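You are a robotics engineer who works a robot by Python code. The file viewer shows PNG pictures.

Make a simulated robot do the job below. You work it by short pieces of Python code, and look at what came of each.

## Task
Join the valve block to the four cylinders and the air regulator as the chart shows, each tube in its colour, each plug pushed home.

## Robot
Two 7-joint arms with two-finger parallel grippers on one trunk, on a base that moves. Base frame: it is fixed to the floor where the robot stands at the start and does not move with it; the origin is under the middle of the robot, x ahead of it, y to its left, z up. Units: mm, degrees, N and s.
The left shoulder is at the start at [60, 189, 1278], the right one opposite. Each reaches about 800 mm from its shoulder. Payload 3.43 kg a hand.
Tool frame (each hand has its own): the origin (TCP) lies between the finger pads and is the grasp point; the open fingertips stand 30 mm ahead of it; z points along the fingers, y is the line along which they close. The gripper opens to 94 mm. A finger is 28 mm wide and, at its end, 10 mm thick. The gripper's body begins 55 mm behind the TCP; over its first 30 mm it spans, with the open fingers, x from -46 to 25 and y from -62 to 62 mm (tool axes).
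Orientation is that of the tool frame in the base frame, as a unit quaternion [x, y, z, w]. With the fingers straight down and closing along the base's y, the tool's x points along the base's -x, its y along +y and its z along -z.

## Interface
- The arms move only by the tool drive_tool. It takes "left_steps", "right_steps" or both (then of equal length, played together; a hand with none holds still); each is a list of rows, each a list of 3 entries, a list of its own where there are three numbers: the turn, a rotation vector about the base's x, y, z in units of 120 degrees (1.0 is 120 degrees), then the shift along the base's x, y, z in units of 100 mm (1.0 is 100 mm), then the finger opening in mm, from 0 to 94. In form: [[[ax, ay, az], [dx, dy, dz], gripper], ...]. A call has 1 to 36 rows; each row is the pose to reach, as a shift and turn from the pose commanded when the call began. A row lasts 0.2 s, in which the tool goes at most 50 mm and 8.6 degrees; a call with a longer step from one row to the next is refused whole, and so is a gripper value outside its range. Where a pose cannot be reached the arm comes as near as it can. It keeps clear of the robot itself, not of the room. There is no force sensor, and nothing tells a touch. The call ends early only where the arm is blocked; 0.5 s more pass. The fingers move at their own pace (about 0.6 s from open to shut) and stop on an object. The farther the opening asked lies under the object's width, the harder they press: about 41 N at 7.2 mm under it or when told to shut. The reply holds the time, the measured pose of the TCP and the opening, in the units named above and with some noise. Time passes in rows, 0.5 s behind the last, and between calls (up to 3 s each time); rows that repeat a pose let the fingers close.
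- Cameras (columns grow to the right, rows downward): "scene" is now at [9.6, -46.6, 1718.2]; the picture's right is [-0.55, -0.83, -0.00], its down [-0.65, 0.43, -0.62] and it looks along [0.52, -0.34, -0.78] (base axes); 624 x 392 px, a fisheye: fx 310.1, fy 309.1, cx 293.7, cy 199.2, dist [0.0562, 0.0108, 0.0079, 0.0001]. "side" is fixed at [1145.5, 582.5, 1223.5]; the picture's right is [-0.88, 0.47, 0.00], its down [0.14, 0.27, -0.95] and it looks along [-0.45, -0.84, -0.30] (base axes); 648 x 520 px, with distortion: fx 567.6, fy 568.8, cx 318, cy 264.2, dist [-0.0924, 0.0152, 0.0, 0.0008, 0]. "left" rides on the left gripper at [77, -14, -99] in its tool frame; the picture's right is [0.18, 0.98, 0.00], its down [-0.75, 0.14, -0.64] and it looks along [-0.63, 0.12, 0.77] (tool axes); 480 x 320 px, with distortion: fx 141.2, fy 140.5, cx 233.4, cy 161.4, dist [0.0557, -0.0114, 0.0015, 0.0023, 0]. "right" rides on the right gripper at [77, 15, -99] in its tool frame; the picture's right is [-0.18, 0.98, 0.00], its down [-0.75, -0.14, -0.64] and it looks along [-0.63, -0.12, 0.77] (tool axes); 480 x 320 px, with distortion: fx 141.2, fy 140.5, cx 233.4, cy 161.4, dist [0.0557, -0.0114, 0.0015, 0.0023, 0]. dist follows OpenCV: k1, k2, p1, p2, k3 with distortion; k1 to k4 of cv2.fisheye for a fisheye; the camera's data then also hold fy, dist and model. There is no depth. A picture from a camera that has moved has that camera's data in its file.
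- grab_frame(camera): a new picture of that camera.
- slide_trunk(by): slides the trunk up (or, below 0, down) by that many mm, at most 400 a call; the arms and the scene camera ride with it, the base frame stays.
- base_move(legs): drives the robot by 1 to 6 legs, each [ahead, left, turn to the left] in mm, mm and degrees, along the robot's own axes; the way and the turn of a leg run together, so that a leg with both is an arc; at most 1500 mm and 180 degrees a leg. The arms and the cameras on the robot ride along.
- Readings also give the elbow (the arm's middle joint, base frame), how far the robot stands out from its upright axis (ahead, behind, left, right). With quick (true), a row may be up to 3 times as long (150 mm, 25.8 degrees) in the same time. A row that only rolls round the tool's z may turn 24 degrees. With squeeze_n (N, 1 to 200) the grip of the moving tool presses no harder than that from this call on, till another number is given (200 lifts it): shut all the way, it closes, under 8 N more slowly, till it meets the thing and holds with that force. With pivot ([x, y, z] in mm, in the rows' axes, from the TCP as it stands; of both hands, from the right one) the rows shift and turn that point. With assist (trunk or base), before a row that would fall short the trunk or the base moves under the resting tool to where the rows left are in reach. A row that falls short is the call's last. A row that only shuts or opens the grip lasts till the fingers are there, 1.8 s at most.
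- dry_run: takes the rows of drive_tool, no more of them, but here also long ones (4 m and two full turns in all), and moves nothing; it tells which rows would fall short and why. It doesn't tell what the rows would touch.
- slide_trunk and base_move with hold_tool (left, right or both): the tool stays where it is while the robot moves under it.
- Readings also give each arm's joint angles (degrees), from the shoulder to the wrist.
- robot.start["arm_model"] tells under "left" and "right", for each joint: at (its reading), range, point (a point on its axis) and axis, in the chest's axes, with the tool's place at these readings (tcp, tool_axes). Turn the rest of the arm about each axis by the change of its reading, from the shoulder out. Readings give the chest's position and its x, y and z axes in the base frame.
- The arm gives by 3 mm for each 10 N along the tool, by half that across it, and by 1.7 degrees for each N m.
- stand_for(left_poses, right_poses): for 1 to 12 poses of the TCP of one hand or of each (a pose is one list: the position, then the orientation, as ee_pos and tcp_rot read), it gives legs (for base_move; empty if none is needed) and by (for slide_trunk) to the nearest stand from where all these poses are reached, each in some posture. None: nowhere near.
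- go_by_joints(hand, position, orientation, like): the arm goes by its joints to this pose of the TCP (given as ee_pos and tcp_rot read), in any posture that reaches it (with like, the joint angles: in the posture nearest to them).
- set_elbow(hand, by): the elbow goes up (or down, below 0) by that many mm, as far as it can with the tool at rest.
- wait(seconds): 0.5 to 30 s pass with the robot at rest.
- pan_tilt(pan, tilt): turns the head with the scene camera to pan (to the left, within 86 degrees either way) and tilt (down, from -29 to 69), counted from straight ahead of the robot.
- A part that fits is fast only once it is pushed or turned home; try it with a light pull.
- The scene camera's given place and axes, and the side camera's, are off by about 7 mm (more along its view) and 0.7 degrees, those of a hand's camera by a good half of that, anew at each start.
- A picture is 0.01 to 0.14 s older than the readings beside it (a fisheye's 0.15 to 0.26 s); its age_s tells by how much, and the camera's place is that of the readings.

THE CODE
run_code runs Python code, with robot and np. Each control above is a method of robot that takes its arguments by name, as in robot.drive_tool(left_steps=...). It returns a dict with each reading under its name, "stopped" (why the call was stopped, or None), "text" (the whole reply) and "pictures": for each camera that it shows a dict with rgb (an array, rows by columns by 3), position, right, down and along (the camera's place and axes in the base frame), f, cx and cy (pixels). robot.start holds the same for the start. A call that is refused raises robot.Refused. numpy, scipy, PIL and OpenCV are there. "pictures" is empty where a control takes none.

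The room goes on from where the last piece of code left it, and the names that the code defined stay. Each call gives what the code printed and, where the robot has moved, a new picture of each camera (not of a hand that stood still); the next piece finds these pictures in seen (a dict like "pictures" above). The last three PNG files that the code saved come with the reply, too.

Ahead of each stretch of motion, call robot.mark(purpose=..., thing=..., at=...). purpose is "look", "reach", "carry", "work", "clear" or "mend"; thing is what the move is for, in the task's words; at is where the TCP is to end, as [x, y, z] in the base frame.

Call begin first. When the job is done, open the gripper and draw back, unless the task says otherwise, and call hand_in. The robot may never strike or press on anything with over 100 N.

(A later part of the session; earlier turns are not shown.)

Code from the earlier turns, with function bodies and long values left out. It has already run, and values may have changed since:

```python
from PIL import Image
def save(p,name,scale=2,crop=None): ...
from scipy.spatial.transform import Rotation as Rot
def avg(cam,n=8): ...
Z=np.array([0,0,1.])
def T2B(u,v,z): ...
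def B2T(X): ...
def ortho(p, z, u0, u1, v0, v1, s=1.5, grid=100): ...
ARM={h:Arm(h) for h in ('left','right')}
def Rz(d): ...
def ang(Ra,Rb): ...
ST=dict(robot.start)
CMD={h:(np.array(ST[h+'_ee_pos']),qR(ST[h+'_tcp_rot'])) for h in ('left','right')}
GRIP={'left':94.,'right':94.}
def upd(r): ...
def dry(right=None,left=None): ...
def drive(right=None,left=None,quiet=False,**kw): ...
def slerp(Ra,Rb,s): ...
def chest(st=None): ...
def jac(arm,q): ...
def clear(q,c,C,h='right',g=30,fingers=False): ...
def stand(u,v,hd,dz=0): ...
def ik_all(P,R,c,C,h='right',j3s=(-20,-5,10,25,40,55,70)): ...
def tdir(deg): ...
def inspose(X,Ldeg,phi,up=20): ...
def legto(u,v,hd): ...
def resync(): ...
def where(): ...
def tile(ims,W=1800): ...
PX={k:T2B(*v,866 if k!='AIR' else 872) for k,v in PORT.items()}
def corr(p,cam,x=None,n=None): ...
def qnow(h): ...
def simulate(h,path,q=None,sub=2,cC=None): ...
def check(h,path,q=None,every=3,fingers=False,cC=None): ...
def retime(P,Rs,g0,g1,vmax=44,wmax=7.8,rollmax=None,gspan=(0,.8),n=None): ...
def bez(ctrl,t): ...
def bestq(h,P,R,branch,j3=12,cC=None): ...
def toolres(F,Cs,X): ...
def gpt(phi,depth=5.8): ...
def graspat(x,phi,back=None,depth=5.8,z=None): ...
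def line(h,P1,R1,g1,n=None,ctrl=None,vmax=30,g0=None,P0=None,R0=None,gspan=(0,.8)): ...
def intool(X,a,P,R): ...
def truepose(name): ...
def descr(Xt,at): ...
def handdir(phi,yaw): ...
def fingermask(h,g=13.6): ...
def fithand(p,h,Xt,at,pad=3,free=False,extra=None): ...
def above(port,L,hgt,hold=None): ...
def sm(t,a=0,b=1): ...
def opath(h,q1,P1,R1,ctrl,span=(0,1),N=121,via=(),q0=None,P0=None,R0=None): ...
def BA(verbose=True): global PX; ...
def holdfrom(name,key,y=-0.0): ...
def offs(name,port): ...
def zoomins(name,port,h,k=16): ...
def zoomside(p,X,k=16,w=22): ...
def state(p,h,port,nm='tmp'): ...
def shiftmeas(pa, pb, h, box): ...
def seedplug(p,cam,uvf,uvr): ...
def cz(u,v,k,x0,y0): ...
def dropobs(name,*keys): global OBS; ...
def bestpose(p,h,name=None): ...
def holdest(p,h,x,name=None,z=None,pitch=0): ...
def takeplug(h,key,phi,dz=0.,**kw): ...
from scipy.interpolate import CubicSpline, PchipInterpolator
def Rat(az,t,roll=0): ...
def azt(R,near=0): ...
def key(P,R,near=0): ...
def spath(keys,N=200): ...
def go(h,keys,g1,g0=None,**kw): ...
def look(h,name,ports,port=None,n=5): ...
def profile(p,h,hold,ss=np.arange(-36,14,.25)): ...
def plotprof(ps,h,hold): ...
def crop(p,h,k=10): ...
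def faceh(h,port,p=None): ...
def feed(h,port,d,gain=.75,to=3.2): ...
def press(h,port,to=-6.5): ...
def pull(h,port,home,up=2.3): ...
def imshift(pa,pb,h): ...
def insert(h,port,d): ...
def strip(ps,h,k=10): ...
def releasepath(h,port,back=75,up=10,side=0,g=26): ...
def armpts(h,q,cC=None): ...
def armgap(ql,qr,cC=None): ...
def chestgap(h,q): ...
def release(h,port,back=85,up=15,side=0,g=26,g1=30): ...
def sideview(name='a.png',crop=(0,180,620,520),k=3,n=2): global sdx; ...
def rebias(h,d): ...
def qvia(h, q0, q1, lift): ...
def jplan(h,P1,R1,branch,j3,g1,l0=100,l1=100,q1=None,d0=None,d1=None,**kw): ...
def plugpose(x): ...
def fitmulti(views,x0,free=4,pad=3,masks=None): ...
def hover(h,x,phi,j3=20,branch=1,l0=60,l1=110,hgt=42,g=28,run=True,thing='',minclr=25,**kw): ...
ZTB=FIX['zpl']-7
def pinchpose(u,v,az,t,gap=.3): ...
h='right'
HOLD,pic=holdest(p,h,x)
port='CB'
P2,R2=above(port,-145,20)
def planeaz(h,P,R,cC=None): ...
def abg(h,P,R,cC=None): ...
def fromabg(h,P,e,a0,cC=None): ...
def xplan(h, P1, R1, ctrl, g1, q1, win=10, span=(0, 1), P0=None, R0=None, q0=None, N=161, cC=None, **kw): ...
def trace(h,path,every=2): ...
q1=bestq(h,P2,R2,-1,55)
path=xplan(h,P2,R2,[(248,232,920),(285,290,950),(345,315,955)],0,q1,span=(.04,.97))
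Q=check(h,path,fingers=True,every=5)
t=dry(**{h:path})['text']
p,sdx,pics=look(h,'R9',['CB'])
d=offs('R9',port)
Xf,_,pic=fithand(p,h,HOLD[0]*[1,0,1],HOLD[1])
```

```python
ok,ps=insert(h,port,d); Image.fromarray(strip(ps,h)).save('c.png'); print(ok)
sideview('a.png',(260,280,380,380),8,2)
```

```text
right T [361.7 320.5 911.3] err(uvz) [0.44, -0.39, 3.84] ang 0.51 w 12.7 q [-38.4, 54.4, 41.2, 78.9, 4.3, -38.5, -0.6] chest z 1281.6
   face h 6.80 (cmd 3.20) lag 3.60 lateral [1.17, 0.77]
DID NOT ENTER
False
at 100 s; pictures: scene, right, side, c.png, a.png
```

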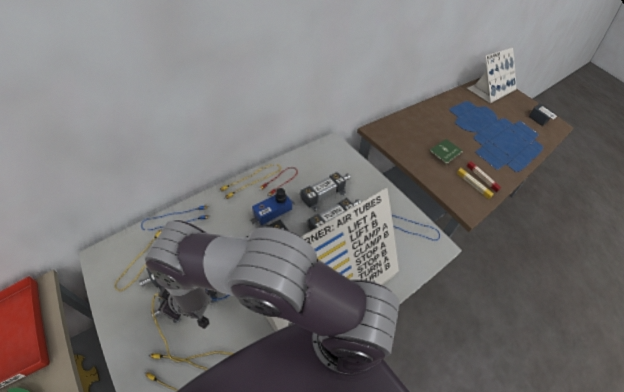

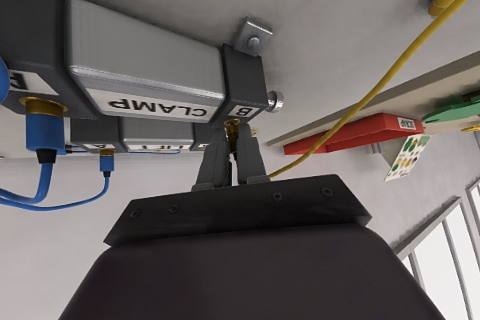

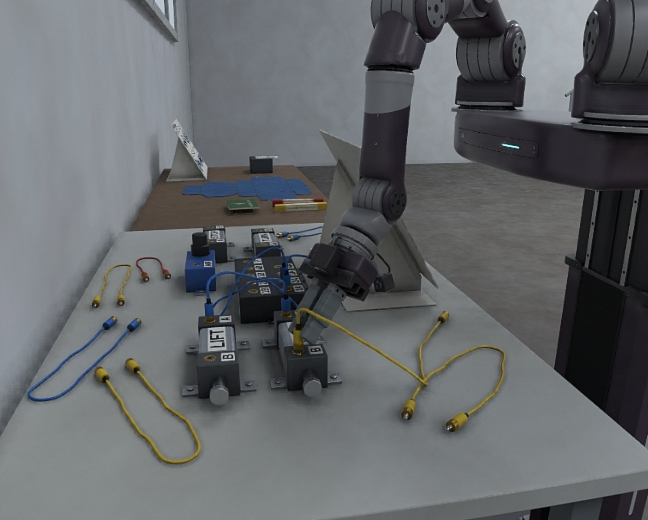

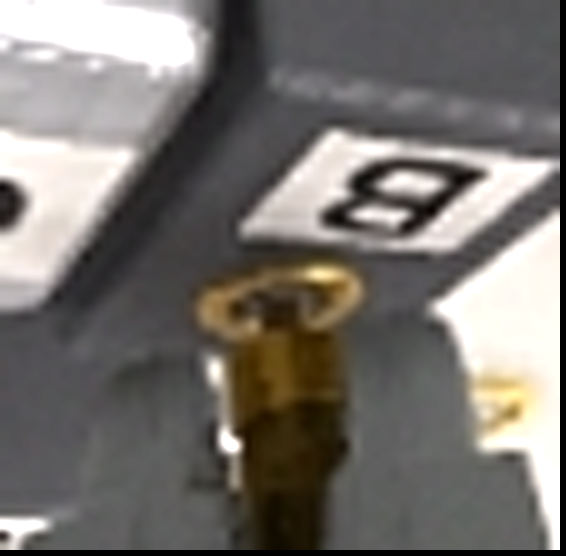

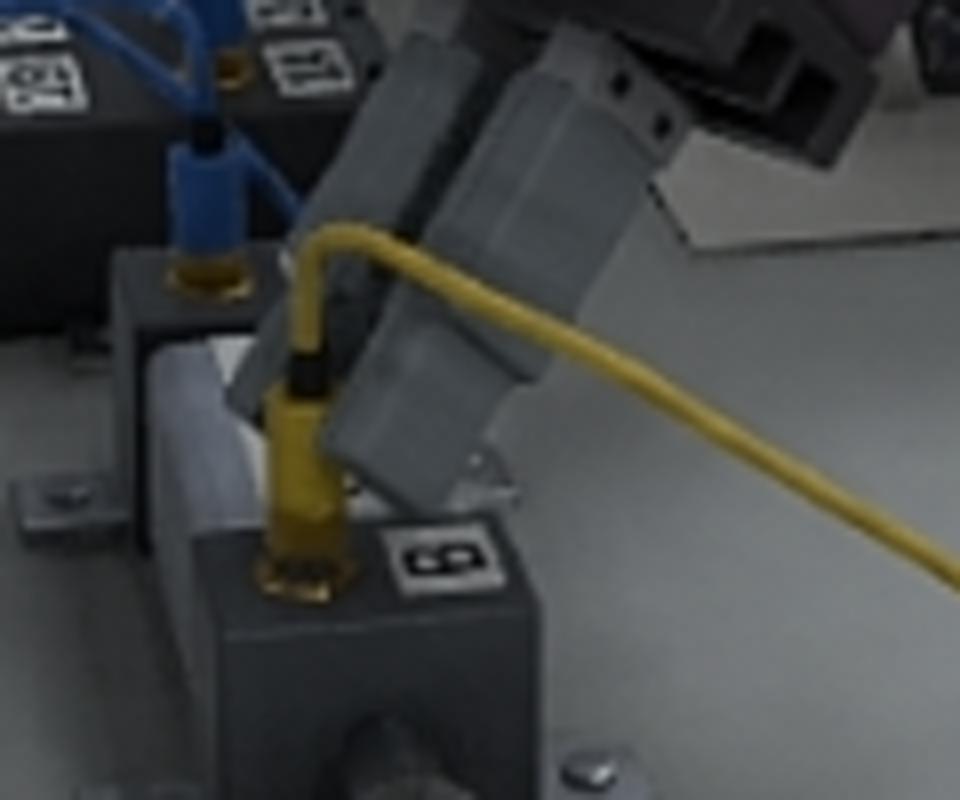

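```python
hs=[faceh(h,port)[0] for i in range(6)]; print(np.mean(hs))
p=avg(h,6); im=state(p,h,port)
Xf,_,pic=fithand(p,h,HOLD[0]*[1,0,1],HOLD[1])
Image.fromarray(tile([im,pic])).save('c.png')
```

```text
face h 6.80 (cmd 3.20) lag 3.60 lateral [1.17, 0.77]
   face h 6.80 (cmd 3.20) lag 3.60 lateral [1.17, 0.77]
   face h 6.80 (cmd 3.20) lag 3.60 lateral [1.17, 0.77]
   face h 6.80 (cmd 3.20) lag 3.60 lateral [1.17, 0.77]
   face h 6.80 (cmd 3.20) lag 3.60 lateral [1.17, 0.77]
   face h 6.80 (cmd 3.20) lag 3.60 lateral [1.17, 0.77]
6.803001311370849
cam-derived err [0.6, 1.02, 3.2] ang 0.41
tmp pin-port (u,v) [1.25, 1.29] face height 6.57 tilt [0.35, 0.15] VN [0.0, 0.0, 0.0, 0.0, 0.0, 0.0]
in hand face [5.48, -0.25, 42.87] phi 43.5 yaw 0.0 depth 5.1 foot s -22.5 front corner s -3.7 x [0.23, -0.25] e 5.9
at 100 s; pictures: c.png
```

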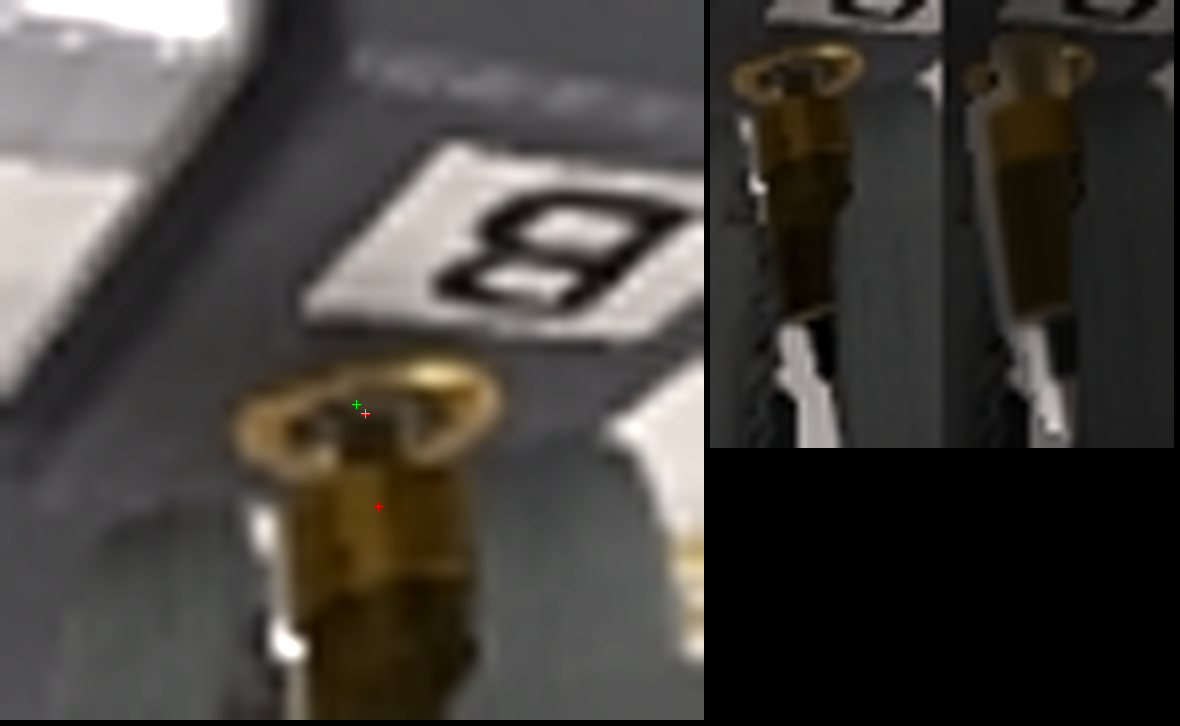

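```python
def finish(h,port,p1=None):
    f2,c2,p2=press(h,port)
    if f2>1.6: print('NOT HOME'); return False,[p2]
    f3,c3,p3=pull(h,port,min(max(f2+.4,-.6),.6)); print('   shift press->pull px',imshift(p2,p3,h))
    return True,[p2,p3]
def insert(h,port,d):
    f1,c1,p1=feed(h,port,d)
    if f1>7.3: print('DID NOT ENTER'); return False,[p1]
    ok,ps=finish(h,port); return ok,[p1]+ps
ok,ps=finish(h,port); Image.fromarray(strip([p]+ps,h)).save('c.png'); print(ok)
```

```text
right T [361.5 321.2 903.4] err(uvz) [0.21, 0.37, 5.64] ang 0.98 w 12.7 q [-38.4, 55.9, 41.2, 77.6, 4.4, -39.2, -0.7] chest z 1282.3
   face h -0.06 (cmd -6.50) lag 6.44 lateral [1.5, -0.07]
right T [361.2 320.7 903.9] err(uvz) [-0.05, -0.13, -3.0] ang 0.31 w 12.7 q [-38.4, 55.1, 41.1, 78.3, 4.2, -38.0, -0.6] chest z 1282.2
   face h -0.17 (cmd 2.64) lag -2.80 lateral [1.47, -0.25]
   shift press->pull px [0.20000000298023224, -0.699999988079071]
True
at 102 s; pictures: scene, right, side, c.png
```

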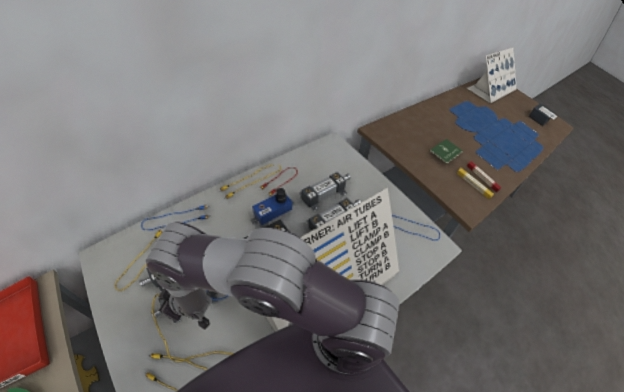

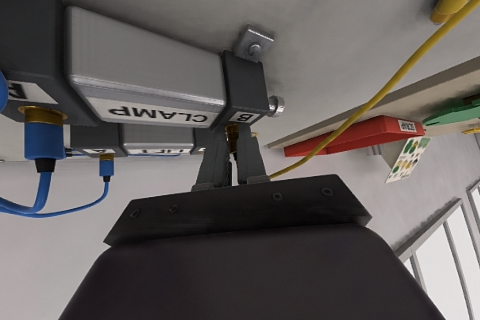

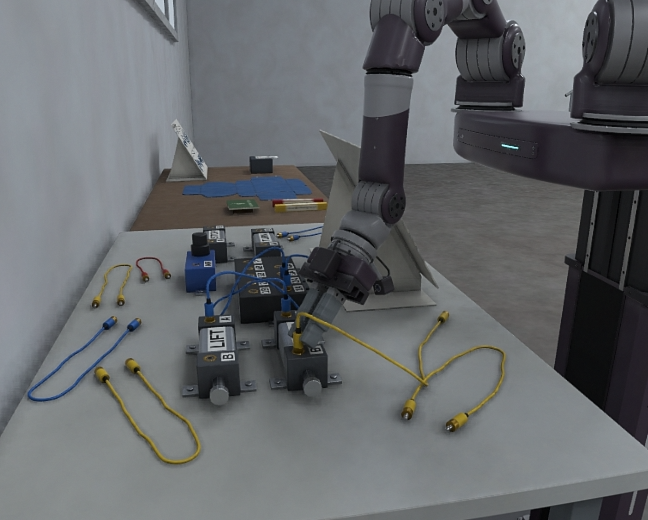

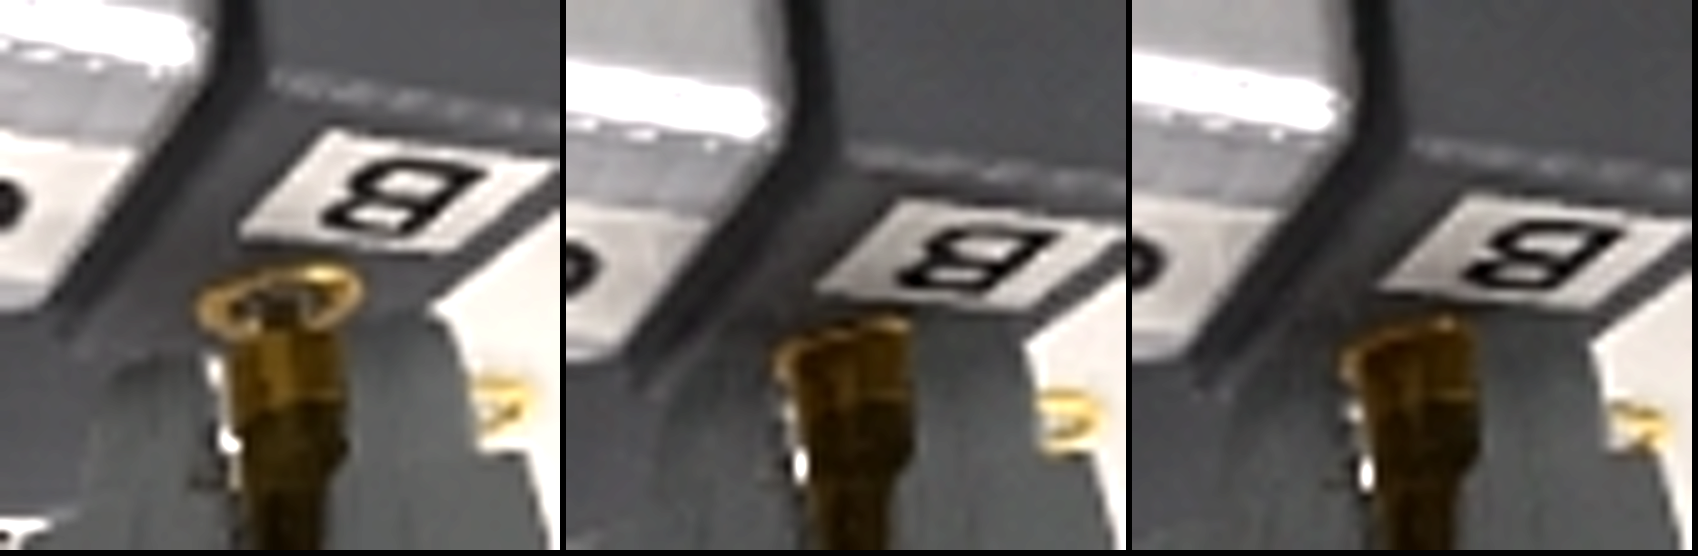

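```python
sideview('a.png',(380,290,520,450),8,4)
Image.fromarray(ortho(corr(sdx,'side'),ZTB+4,0,400,80,560,2.5,40)).save('b.png')
```

```text
at 102 s; pictures: a.png, b.png
```

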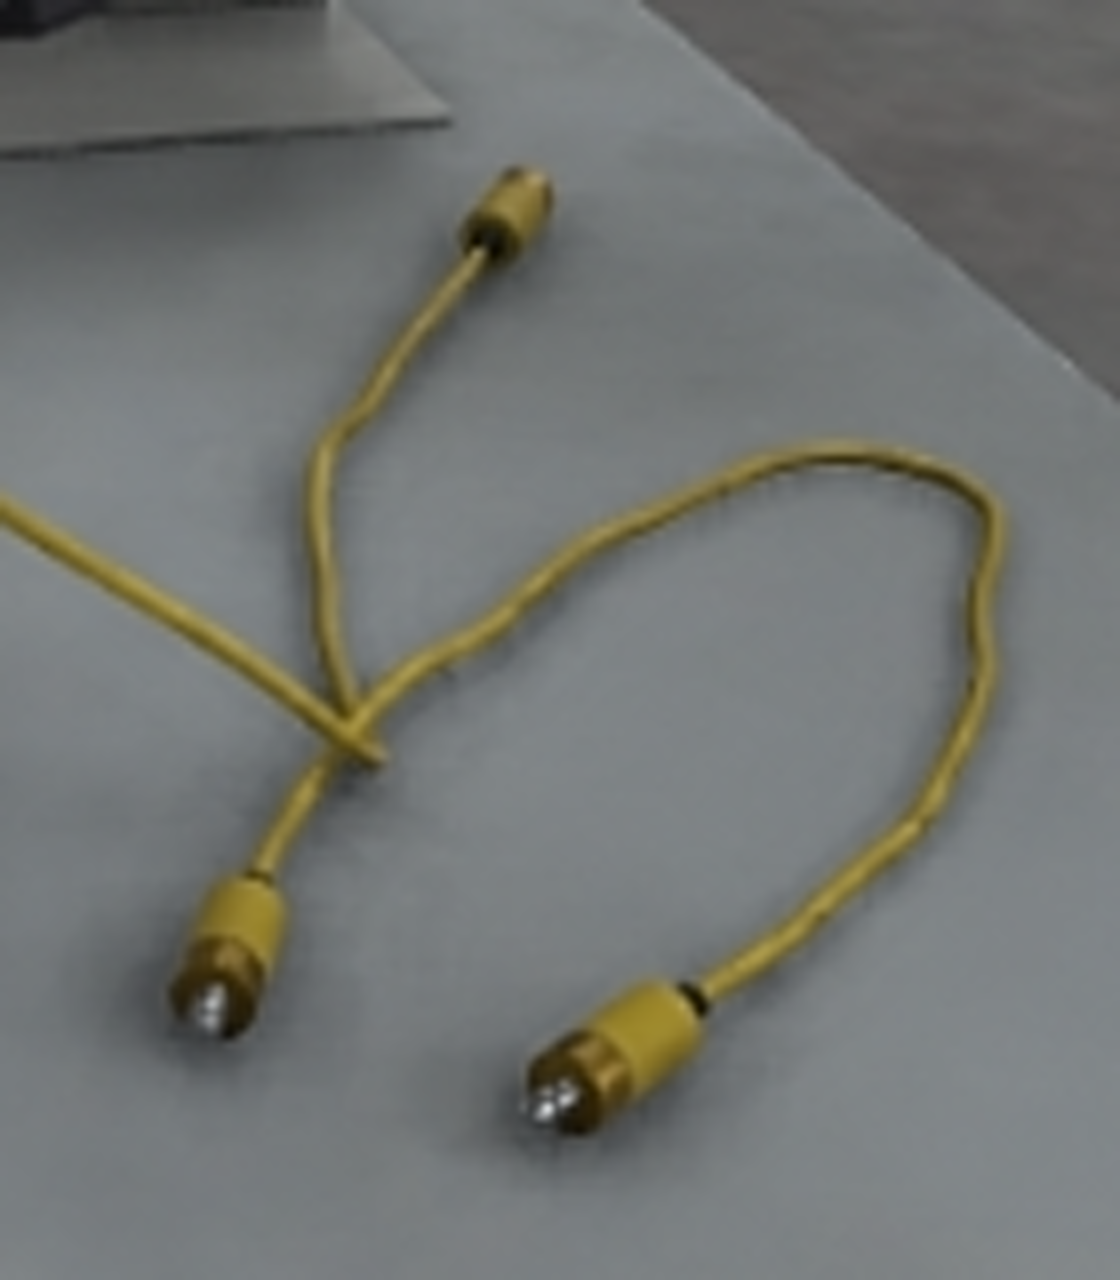

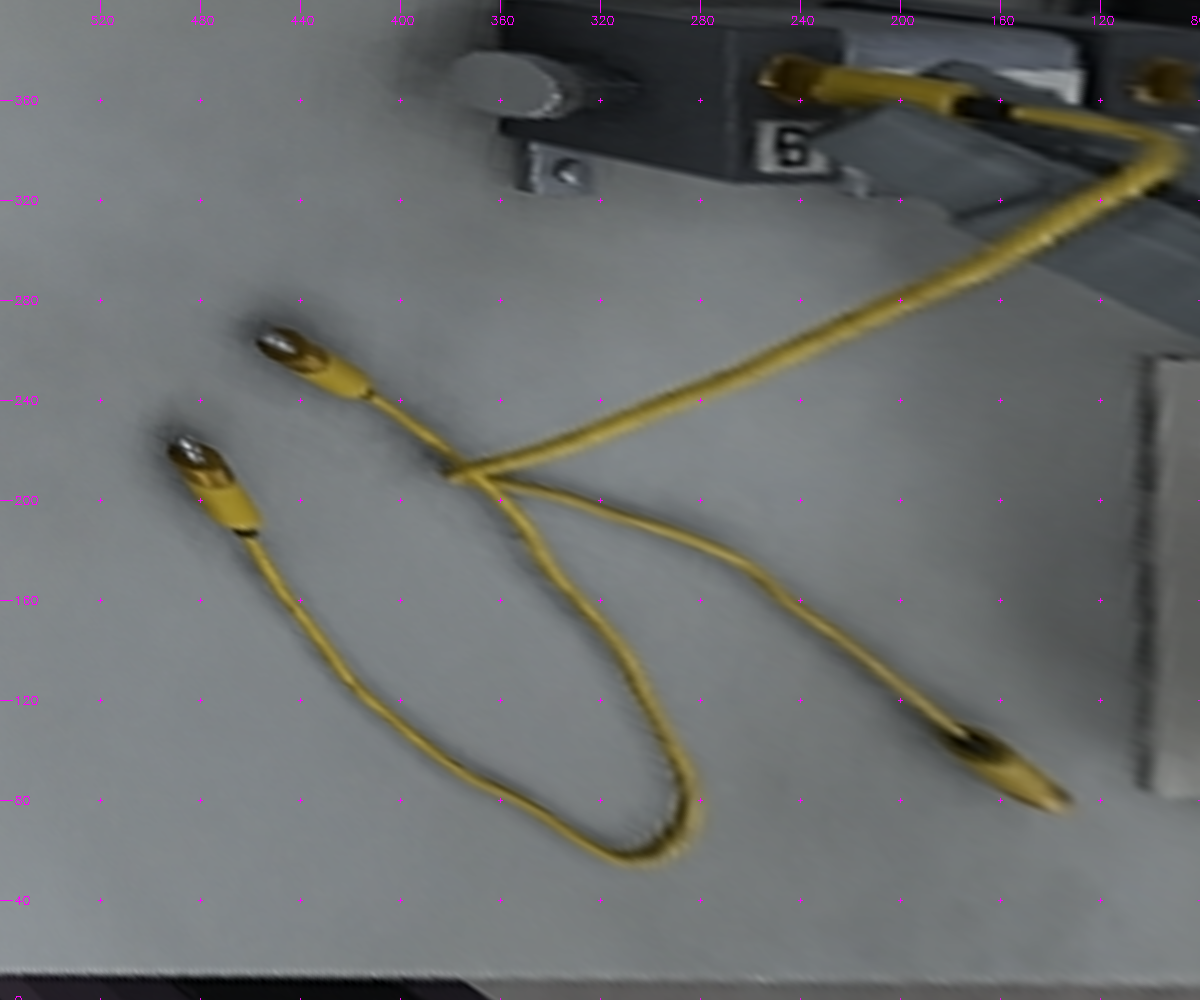

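```python
xs={}
for k,x0 in (('Y3a',[262,450,58]),('Y3b',[220,485,38]),('Y4b',[86,148,-128])):
    xs[k],pics=fitmulti([('b','side',sdx)],x0+[0,0],3)
def opts(P,R,cC,h,j3=40):
    out=[]
    for b in (1,-1):
        q=bestq(h,P,R,b,j3,cC)
        if q is not None: out.append('%s clr %.0f %s cg %.0f'%(q.round(0).astype(int).tolist(),*clear(q,*cC,h),chestgap(h,q)))
    return ' | '.join(out) or '--'
for st in ((-85,213,0),(-140,213,0),(-140,280,0),(-160,213,0)):
    cC=stand(*st); print(st)
    for hh in ('right','left'):
        print(' ',hh,'Y3b',opts(*graspat(xs['Y3b'],42),cC,hh))
        print(' ',hh,'Y4b',opts(*graspat(xs['Y4b'],42),cC,hh))
        print(' ',hh,'1B',opts(*inspose(PX['1B'],-90,42),cC,hh))
        print(' ',hh,'LB',opts(*inspose(PX['LB'],-160,42),cC,hh))
```

```text
fit [263.6, 451.2, 59.8, 0.0, 0.0] rms 0.86
fit [219.8, 486.4, 33.7, 0.0, 0.0] rms 0.95
fit [87.7, 155.2, -128.6, 0.0, 0.0] rms 0.58
(-85, 213, 0)
  right Y3b [-76, 70, 40, 60, -131, 41, -10] clr 43 table cg -39 | [-76, 70, 40, 60, 49, -41, 170] clr 43 table cg -39
  right Y4b [-50, 71, 36, 66, -1, 55, 0] clr 44 table cg 68
  right 1B [13, 69, 32, 50, 53, 55, -144] clr 35 valve cg 177 | [13, 66, 40, 42, -128, -56, 39] clr 35 valve cg 170
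  right LB [-34, 65, 40, 45, -140, 14, 151] clr 34 Ccyl cg 110 | [-34, 65, 40, 45, 40, -14, -29] clr 34 Ccyl cg 110
  left Y3b [-13, 81, 40, 108, 33, -87, -147] clr 44 table cg 54
  left Y4b [-24, 68, 40, 87, 89, 46, -20] clr 44 table cg 99 | [-24, 68, 40, 87, -91, -46, 160] clr 44 table cg 99
  left 1B --
  left LB [-18, 59, 40, 65, -125, 31, 160] clr 34 Ccyl cg 151 | [-18, 59, 40, 65, 55, -31, -20] clr 34 Ccyl cg 151
(-140, 213, 0)
  right Y3b [-68, 71, 40, 55, -136, 37, -13] clr 43 table cg -2 | [-68, 71, 40, 55, 44, -37, 167] clr 43 table cg -2
  right Y4b --
  right 1B [11, 83, 36, 9, -135, -69, 56] clr 11 chart cg 142
  right LB [-30, 76, 40, 18, -58, 8, 65] clr 34 Ccyl cg 86 | [-30, 76, 40, 18, 122, -8, -115] clr 34 Ccyl cg 86
  left Y3b [-8, 74, 40, 103, 30, -79, -156] clr 43 table cg 85
  left Y4b [-20, 67, 40, 77, 75, 47, -5] clr 44 table cg 128 | [-20, 73, 28, 86, -103, -46, 171] clr 44 table cg 131
  left 1B --
  left LB [-16, 64, 40, 47, -106, 24, 136] clr 34 Ccyl cg 140 | [-16, 64, 40, 47, 74, -24, -44] clr 34 Ccyl cg 140
(-140, 280, 0)
  right Y3b [-63, 68, 40, 72, -150, 48, 0] clr 44 table cg 13 | [-63, 55, 72, 41, 36, -38, 171] clr 44 table cg -11
  right Y4b [-36, 69, 40, 64, -14, 55, -2] clr 44 table cg 95
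  right 1B [18, 93, 24, 5, -139, -77, 56] clr -9 chart cg 140
  right LB [-23, 68, 40, 37, -163, 8, 166] clr 34 Ccyl cg 120 | [-23, 68, 40, 37, 17, -8, -14] clr 34 Ccyl cg 120
  left Y3b [-31, 43, 92, 58, -124, 54, 14] clr 44 table cg 38 | [-31, 72, 40, 100, 47, -67, -148] clr 44 table cg 61
  left Y4b [-31, 68, 40, 70, 80, 48, 3] clr 44 table cg 107 | [-31, 61, 56, 56, -104, -49, -171] clr 44 table cg 100
  left 1B --
  left LB [-24, 68, 40, 36, -85, 28, 120] clr 34 Ccyl cg 118 | [-24, 68, 40, 36, 95, -28, -60] clr 34 Ccyl cg 118
(-160, 213, 0)
  right Y3b [-65, 72, 40, 52, -138, 35, -15] clr 43 table cg 9 | [-65, 72, 40, 52, 42, -35, 165] clr 43 table cg 9
  right Y4b --
  right 1B [11, 93, 20, 11, -136, -72, 59] clr -3 chart cg 144
  right LB [-29, 85, 36, 4, -25, 15, 31] clr 34 Ccyl cg 71 | [-29, 85, 36, 4, 155, -15, -149] clr 34 Ccyl cg 71
  left Y3b [-7, 73, 40, 100, 30, -75, -159] clr 43 table cg 99
  left Y4b [-19, 68, 40, 72, 70, 48, 0] clr 44 table cg 129 | [-19, 58, 64, 50, -116, -51, -171] clr 44 table cg 115
  left 1B --
  left LB [-15, 68, 40, 38, -95, 23, 123] clr 34 Ccyl cg 134 | [-15, 68, 40, 38, 85, -23, -57] clr 34 Ccyl cg 134
at 102 s; pictures: none, as the robot has not moved
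```

```python
def score(P,R,cC,h,bs=(1,-1),j3=40):
    best=(-999,None)
    for q in ik_all(P,R,*cC,h,j3s=(24,32,40,48)):
        if np.sign(q[5]) not in bs: continue
        m=np.minimum(q-ARM[h].rng[:,0],ARM[h].rng[:,1]-q); m[3]=(q[3]-12); 
        s=min(m.min()*5,chestgap(h,q),clear(q,*cC,h)[0]+5,45)-abs(q[2]-40)*.3
        if s>best[0]: best=(s,q)
    return best
tasks=[('Y3b',graspat(xs['Y3b'],42),(1,)),('1B',inspose(PX['1B'],-90,42),(-1,)),('Y4b',graspat(xs['Y4b'],42),(1,)),('2B',inspose(PX['2B'],-90,42),(-1,)),('LB',inspose(PX['LB'],-160,42),(1,-1))]
res=[]
for hd in (10,20,30,40):
  for u in (-160,-140,-120,-100):
    for v in (200,230,260,290):
        cC=stand(u,v,hd); s=[score(*t[1],cC,'right',t[2]) for t in tasks]; res.append((min(a[0] for a in s),(u,v,hd),s))
res.sort(key=lambda r:-r[0])
for r in res[:8]: print(round(r[0]),r[1],[round(a[0]) for a in r[2]])
for a,t in zip(res[0][2],tasks): print(t[0],a[1].round(0))
```

```text
40 (-160, 200, 30) [43, 40, 43, 40, 40]
40 (-140, 200, 30) [40, 40, 45, 40, 40]
40 (-140, 230, 20) [40, 40, 43, 40, 40]
37 (-120, 200, 30) [37, 40, 45, 40, 40]
36 (-160, 230, 20) [43, 40, 36, 38, 40]
36 (-120, 200, 20) [36, 40, 40, 40, 40]
33 (-100, 200, 30) [33, 40, 45, 40, 40]
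30 (-140, 260, 10) [30, 38, 37, 35, 40]
Y3b [ -46.   64.   48.   65. -136.   46.   -3.]
1B [  48.   66.   40.   41. -132.  -59.   36.]
Y4b [-17.  71.  32.  79.  -5.  46.   0.]
2B [  53.   69.   40.   34. -137.  -64.   38.]
LB [  0.  61.  40.  57.  19. -20. -11.]
at 102 s; pictures: none, as the robot has not moved
```

```python
cC=stand(-142,215,23)
for t in tasks:
    s,q=score(*t[1],cC,'right',t[2]); print(t[0],round(s),q.round(0),round(chestgap('right',q)))
release(h,port,back=90,up=35)
sideview('a.png',(230,200,560,450),3,2)
```

```text
Y3b 43 [ -53.   64.   48.   64. -136.   46.   -3.] 49
1B 40 [  41.   66.   40.   42. -132.  -58.   36.] 154
Y4b 43 [-24.  71.  32.  79.  -4.  46.   0.] 121
2B 40 [  46.   69.   40.   35. -136.  -64.   38.] 145
LB 40 [ -7.  61.  40.  57.  20. -20. -11.] 160
right T [ 309.6  284.9 1004.7] err(uvz) [-0.87, -0.43, -0.13] ang 0.38 w 29.6 q [-39.1, 29.6, 46.7, 102.4, 4.4, -42.4, 0.2] chest z 1281.9
at 104 s; pictures: scene, right, side, a.png
```

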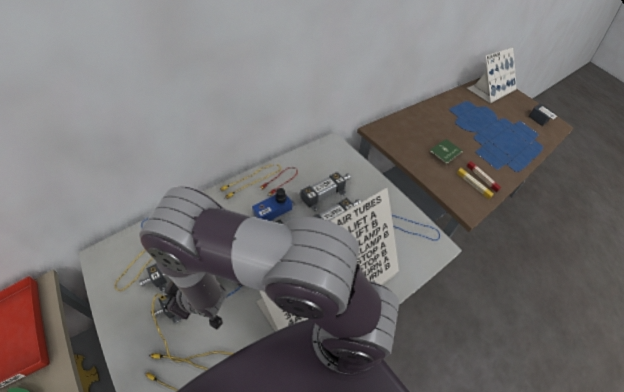

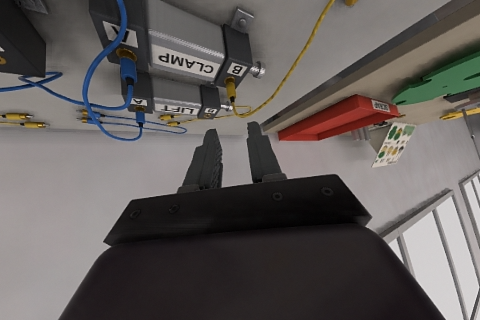

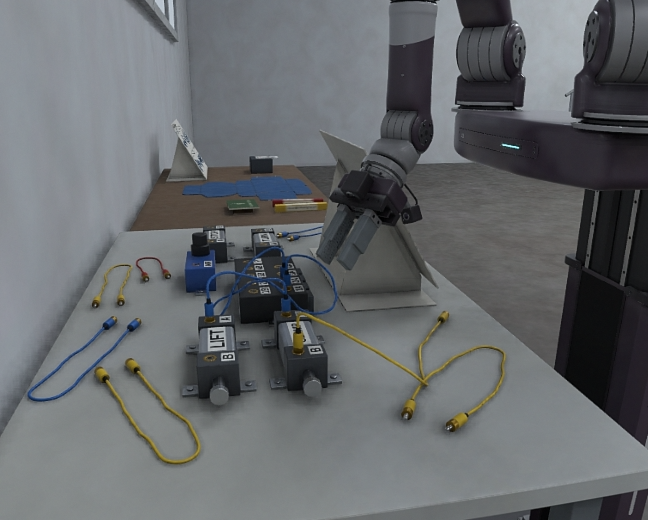

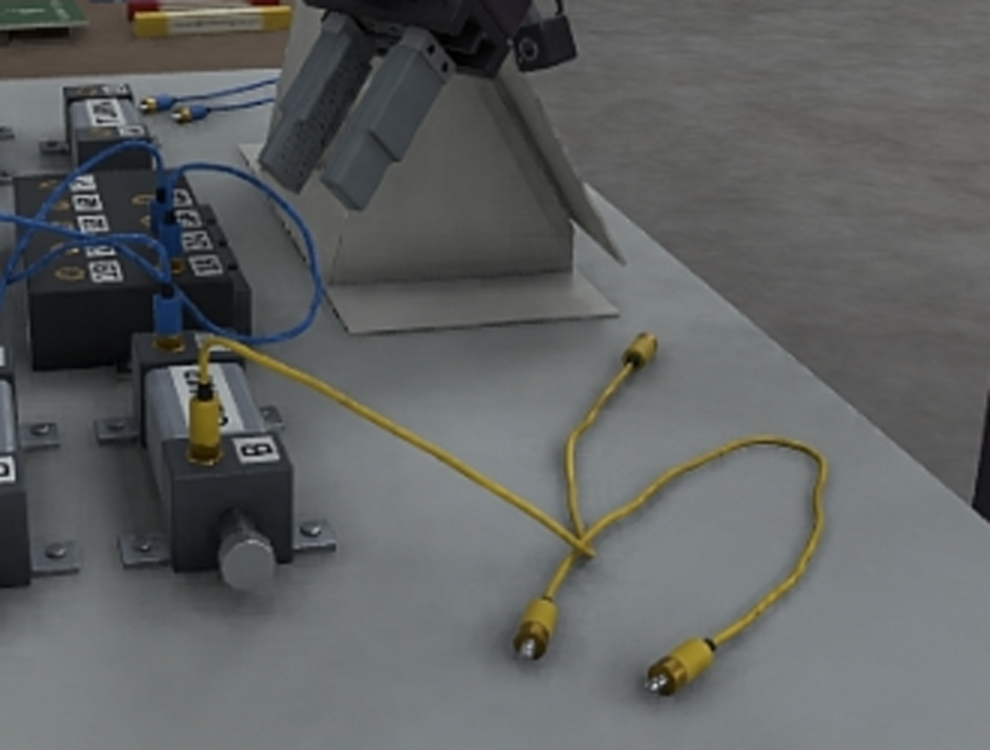

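```python
Pg,Rg=graspat(xs['Y3b'],42)
robot.mark(purpose='reach',thing='plug of the second yellow tube (for 1B)',at=Pg.tolist())
leg=legto(-142,215,23); print(leg)
r=robot.base_move(legs=[leg]); upd(r); resync(); print(where(),r['stopped'],B2T(CMD['right'][0]),key(*CMD['right']),B2T(CMD['left'][0]))
```

```text
[-55.7442557736122, 13.863261023857397, 22.8]
(np.float64(-139.5), np.float64(215.6), 23.0, 1281.9) None [ 194.6  436.7 1005.2] [ 194.6  436.7 1005.2 -122.1  -43.6   -0.2] [-169.7  754.5 1119.2]
at 105 s; pictures: scene, right, left, side
```

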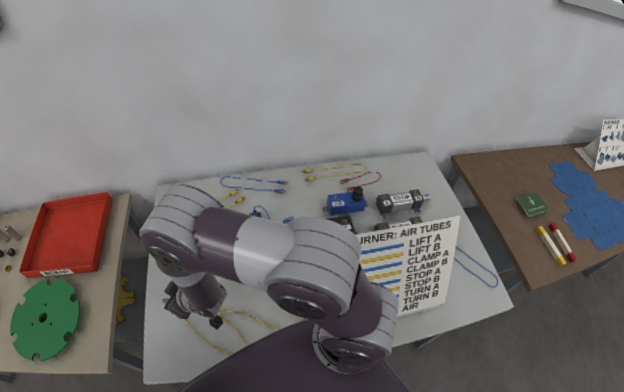

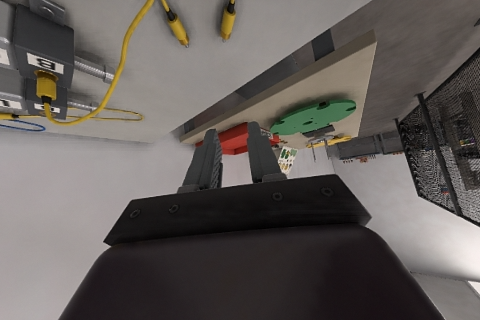

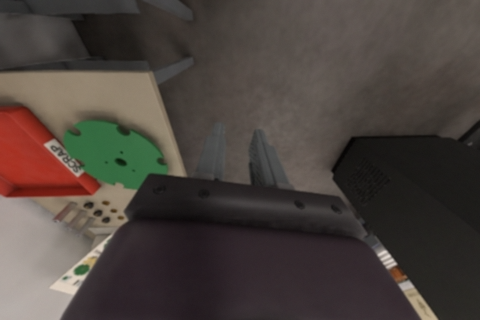

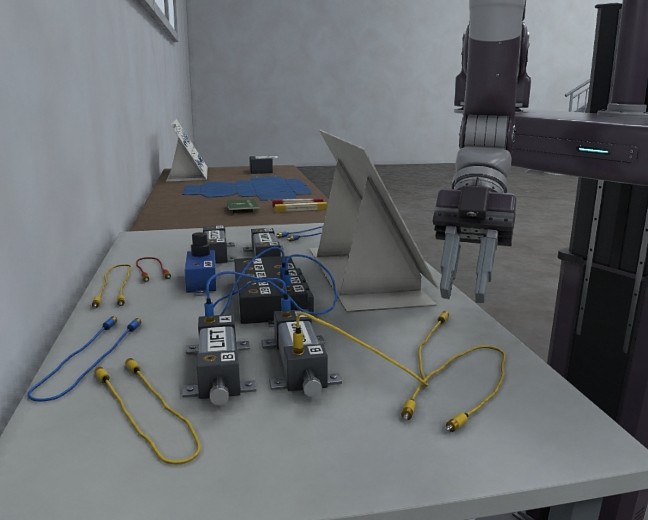

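```python
p=avg(h,4); sdx=avg('side',2)
x,pics=fitmulti([('b','side',sdx)],xs['Y3b'],3)
for da in (-6,0,6):
  for ph in (38,42):
    Pg,Rg=graspat(x+np.array([0,0,da,0,0]),ph)
    print(da,ph,[q.round(0).astype(int).tolist() for q in ik_all(Pg,Rg,*chest(),h,j3s=(25,40,55))])
print(ST['robot stands out'] if 'robot stands out' in ST else [k for k in ST])
```

```text
fit [219.8, 486.3, 33.7, 0.0, 0.0] rms 1.03
-6 38 [[-56, 78, 25, 78, -129, 53, 1], [-56, 71, 40, 67, -126, 51, -3], [-56, 65, 55, 53, -123, 48, -8]]
-6 42 [[-55, 76, 25, 79, -129, 48, 0], [-55, 69, 40, 68, -127, 46, -4], [-55, 63, 55, 54, -123, 43, -9], [-55, 63, 55, 54, 57, -43, 171]]
0 38 [[-54, 70, 40, 70, -137, 53, 1], [-54, 64, 55, 57, -134, 49, -3]]
0 42 [[-53, 75, 25, 83, -139, 50, 3], [-53, 68, 40, 71, -137, 48, 0], [-53, 62, 55, 58, -134, 44, -5]]
6 38 [[-51, 64, 55, 60, -145, 51, -1]]
6 42 [[-50, 75, 25, 85, -149, 53, 4], [-50, 68, 40, 74, -147, 50, 2], [-50, 61, 55, 61, -145, 46, -2]]
['stopped', 'text', 'time_s', 'left_ee_pos', 'left_tcp_rot', 'left_gripper_width', 'left_joint angles', 'left_elbow', 'right_ee_pos', 'right_tcp_rot', 'right_gripper_width', 'right_joint angles', 'right_elbow', 'trunk travel left (down, up)', 'robot x, y, heading', 'stands out', 'chest position', 'chest axes', 'head pan, tilt', 'pictures', 'arm_model', "left joints allow a turn about the tool's z of", "right joints allow a turn about the tool's z of"]
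at 105 s; pictures: none, as the robot has not moved
```

```python
phi=42
Pg,Rg=graspat(x,phi); Ph=Pg+40*Z-8*tdir(x[2]); q1=bestq(h,Ph,Rg,1,44)
for mode in (0,1):
    path=jplan(h,Ph,Rg,1,44,28,20,70) if mode==0 else xplan(h,Ph,Rg,[(200,450,1000),(190,465,960)],28,q1)
    full=path+line(h,Pg,Rg,28,n=3,P0=Ph,R0=Rg,g0=28)
    Q=check(h,full,fingers=True,every=2); print(dry(**{h:full})['text'],min(chestgap(h,q) for q in Q))
```

```text
goal [ -54.   58.   44.   78. -137.   48.   -0.]
0 [ 188.  438. 1003.] [-39  30  46 102   2 -41   0] e 0.000 clr 151 table
2 [153. 436. 987.] [-40  31  45 102  -9 -35   0] e 0.000 clr 134 table
4 [121. 425. 968.] [-41  33  43 103 -20 -28   0] e 0.000 clr 115 table
6 [ 99. 406. 952.] [-43  36  41 103 -30 -21  -2] e 0.000 clr 99 table
8 [ 89. 383. 938.] [-44  38  39 103 -38 -14  -5] e 0.000 clr 86 table
10 [ 90. 362. 927.] [-45  39  40 101 -42  -6 -13] e 0.000 clr 76 table
12 [101. 346. 919.] [-46  35  50  93 -46   3 -20] e 0.000 clr 68 table
14 [119. 339. 913.] [-47  31  59  83 -57  12 -22] e 0.000 clr 61 table
16 [142. 343. 910.] [-49  30  66  76 -69  19 -22] e 0.000 clr 57 table
18 [163. 358. 909.] [-50  30  72  68 -81  25 -22] e 0.000 clr 55 table
20 [180. 385. 908.] [-51  31  76  61 -95  30 -21] e 0.000 clr 55 table
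22 [189. 420. 906.] [ -52   34   80   52 -109   34  -19] e 0.000 clr 54 table
24 [187. 456. 897.] [ -54   40   83   43 -122   38  -17] e 0.000 clr 46 table
26 [186. 464. 881.] [ -54   45   82   39 -125   38  -16] e 0.000 clr 30 table
28 [191. 467. 851.] [ -53   55   78   33 -126   38  -16] e 0.000 clr 0 table
rows 29 min clr 0 table at 28 max e 0.000 max dq [1. 6. 6. 5. 7. 5. 5.] steps 20.9 7.4
every row is in reach 18.30245067594484
abg [136.   3.   3.] [ 141.   31. -148.] rel [[-42.0, 3.0], [-10.0, 0.0], [10.0, 0.0], [-39.0, 31.0]] end err 0.00
0 [ 195.  437. 1005.] [-39  30  46 102   4 -40  -2] e 0.000 clr 153 table
2 [ 196.  440. 1003.] [-38  30  41 101   3 -27 -12] e 0.000 clr 148 table
4 [ 196.  443. 1000.] [-38  33  36  98   3 -12 -24] e 0.000 clr 143 table
6 [196. 446. 995.] [-38  37  31  94   0   2 -33] e 0.000 clr 139 table
8 [196. 449. 990.] [-38  42  25  88   0  16 -46] e 0.000 clr 136 table
10 [195. 452. 984.] [-38  50  20  80   0  32 -56] e 0.000 clr 132 table
12 [194. 455. 975.] [-39  56  17  73   0  43 -68] e 0.000 clr 121 table
14 [193. 457. 964.] [-39  58  17  73  -1  41 -81] e 0.000 clr 110 table
16 [191. 460. 953.] [-41  58  18  73  -6  37 -90] e 0.000 clr 99 table
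18 [190. 461. 941.] [-43  57  21  75 -16  30 -93] e 0.000 clr 88 table
20 [188. 462. 929.] [-46  54  27  77 -37  22 -83] e 0.000 clr 76 table
22 [187. 463. 917.] [-48  46  48  67 -72  19 -57] e 0.000 clr 63 table
24 [186. 463. 904.] [ -51   38   73   49 -101   25  -36] e 0.000 clr 51 table
26 [185. 463. 893.] [ -53   39   87   35 -119   34  -22] e 0.000 clr 42 table
28 [186. 464. 881.] [ -54   44   88   31 -122   37  -20] e 0.000 clr 30 table
30 [191. 467. 851.] [ -53   54   83   26 -123   37  -19] e 0.000 clr 0 table
rows 31 min clr 0 table at 30 max e 0.000 max dq [ 1.  7. 14.  9. 18.  8. 13.] steps 20.4 7.4
every row is in reach 10.563139568876693
at 105 s; pictures: scene, side
```

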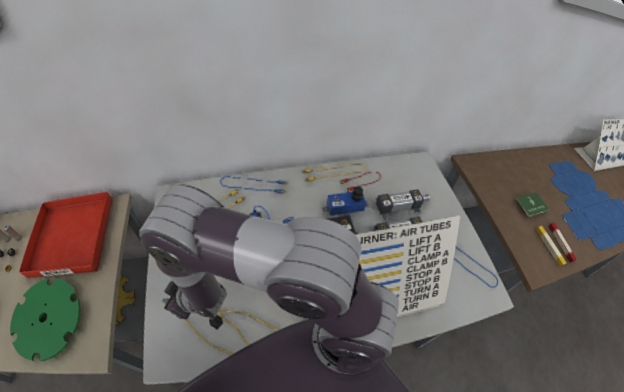

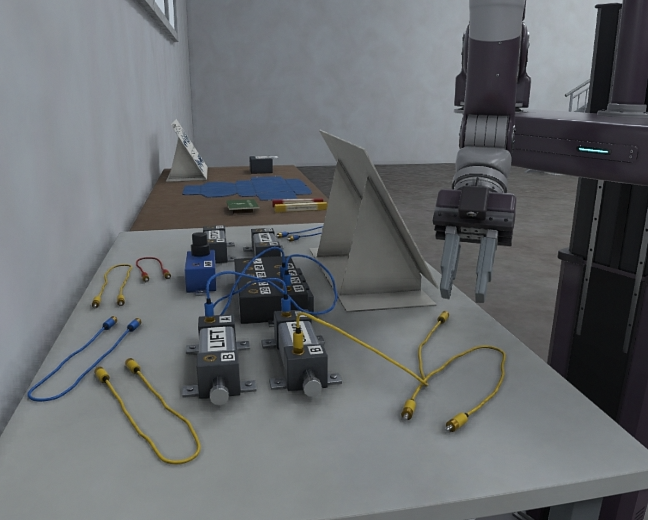

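```python
def wplan(h,P1,R1,ctrl,g1,q1,span=(0,1),P0=None,R0=None,q0=None,N=121,cC=None,wvia=(),**kw):
    # TCP on a Bezier, wrist joints (and the elbow's) turning evenly
    if P0 is None: P0,R0=CMD[h]
    c,C=cC or chest(); q0=qnow(h) if q0 is None else q0; arm=ARM[h]
    def fk(q): p,R,_,_=arm.fk(q); return c+C@p,C@R
    a,b=fk(q0),fk(q1); cp=[P0]+[T2B(*k) for k in ctrl]+[P1]; q=q0.copy(); P=[];Rs=[]; fr=[0,1,3]; W=[q0[[2,4,5,6]]]+[np.array(w,float) for w in wvia]+[q1[[2,4,5,6]]]
    for t in np.linspace(0,1,N):
        u=float(np.clip((t-span[0])/(span[1]-span[0]),0,1)); u=.5*u+.5*u*u*(3-2*u) if span!=(0,1) else u
        q[[2,4,5,6]]=bez(W,u); p=bez(cp,t); tgt=C.T@(p-(P0-a[0])*(1-t)-(P1-b[0])*t-c)
        for _ in range(4):
            pp,R,J=jac(arm,q); Jv=J[:3][:,fr]; q[fr]+=np.clip(np.degrees(np.linalg.solve(Jv.T@Jv+4*np.eye(3),Jv.T@(tgt-pp))),-10,10)
        P.append(p); Rs.append(slerp(R0@a[1].T,R1@b[1].T,t)@fk(q)[1])
    if ang(Rs[-1],R1)>1: print('END ERR',ang(Rs[-1],R1))
    Rs[-1]=R1
    return retime(P,Rs,kw.pop('g0',GRIP[h]),g1,**kw)
path=wplan(h,Ph,Rg,[(180,440,1000),(175,455,950)],28,q1)
full=path+line(h,Pg,Rg,28,n=3,P0=Ph,R0=Rg,g0=28)
Q=check(h,full,fingers=True,every=2); print(dry(**{h:full})['text'],min(chestgap(h,q) for q in Q))
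```

```text
0 [ 194.  437. 1005.] [-38  30  46 102   1 -41   0] e 0.000 clr 153 table
2 [ 189.  439. 1001.] [-35  30  43 101 -14 -32   0] e 0.000 clr 148 table
4 [186. 441. 995.] [-34  33  39 100 -27 -23  -2] e 0.000 clr 140 table
6 [184. 443. 988.] [-35  35  36  98 -35 -16  -6] e 0.000 clr 131 table
8 [182. 445. 980.] [-37  36  36  94 -39  -8 -14] e 0.000 clr 122 table
10 [181. 447. 971.] [-40  33  46  83 -39   1 -24] e 0.000 clr 114 table
12 [180. 450. 962.] [-43  29  58  71 -48   9 -25] e 0.000 clr 105 table
14 [180. 452. 952.] [-47  29  65  62 -60  16 -25] e 0.000 clr 94 table
16 [180. 454. 941.] [-50  30  71  56 -71  22 -25] e 0.000 clr 83 table
18 [180. 457. 929.] [-52  32  76  50 -83  27 -24] e 0.000 clr 72 table
20 [181. 459. 916.] [-54  34  81  43 -96  31 -24] e 0.000 clr 61 table
22 [183. 462. 901.] [ -55   38   86   37 -111   35  -22] e 0.000 clr 49 table
24 [185. 463. 891.] [ -54   40   89   32 -121   37  -21] e 0.000 clr 40 table
26 [190. 466. 861.] [ -53   50   85   27 -122   37  -20] e 0.000 clr 10 table
27 [191. 467. 851.] [ -53   54   83   25 -123   37  -20] e 0.000 clr 0 table
rows 28 min clr 0 table at 27 max e 0.000 max dq [2. 7. 7. 7. 8. 5. 6.] steps 20.4 7.3
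every row is in reach 9.799556030817833
at 105 s; pictures: scene, side
```

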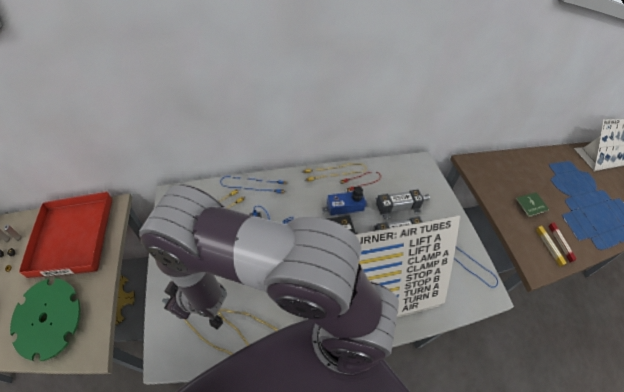

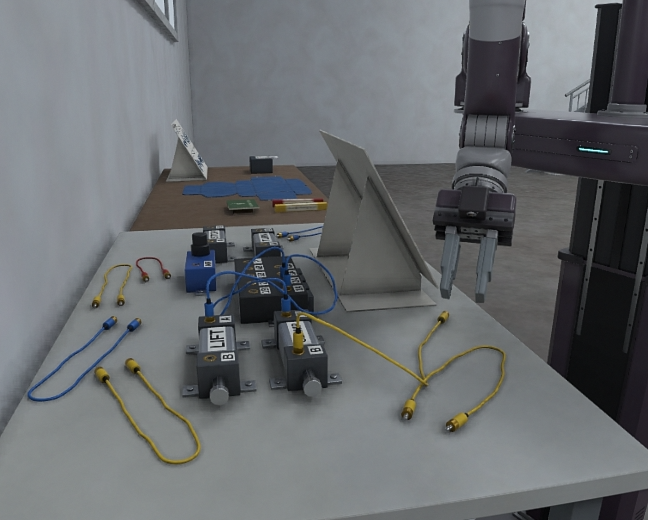

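```python
robot.mark(purpose='reach',thing='plug of the second yellow tube (for 1B)',at=Pg.tolist()); drive(**{h:path})
p=avg(h,4); sideview('a.png',(330,200,600,460),3,2)
x,pics=fitmulti([('a','right',p)],x,3); Image.fromarray(tile(pics)).save('c.png')
Pg,Rg=graspat(x,phi); pa=line('right',Pg,Rg,28,n=4,ctrl=[Pg+18*Z]); Q,E=simulate('right',pa); print(Q[-1].round(1),[round(chestgap('right',q),1) for q in Q],E.max(),dry(right=pa)['text'])
```

```text
right T [182.9 463.  890.7] err(uvz) [-1.9, 0.05, -0.21] ang 0.38 w 28.6 q [-54.3, 40.4, 84.9, 39.0, -122.6, 37.8, -18.0] chest z 1278.9
fit [221.0, 486.8, 33.9, 0.0, 0.0] rms 0.85
[ -52.5   53.8   79.6   30.8 -125.5   37.3  -17.1] [np.float64(27.0), np.float64(24.1), np.float64(19.9), np.float64(18.1)] 4.5166559987360563e-07 every row is in reach
at 111 s; pictures: scene, right, side, a.png, c.png
```

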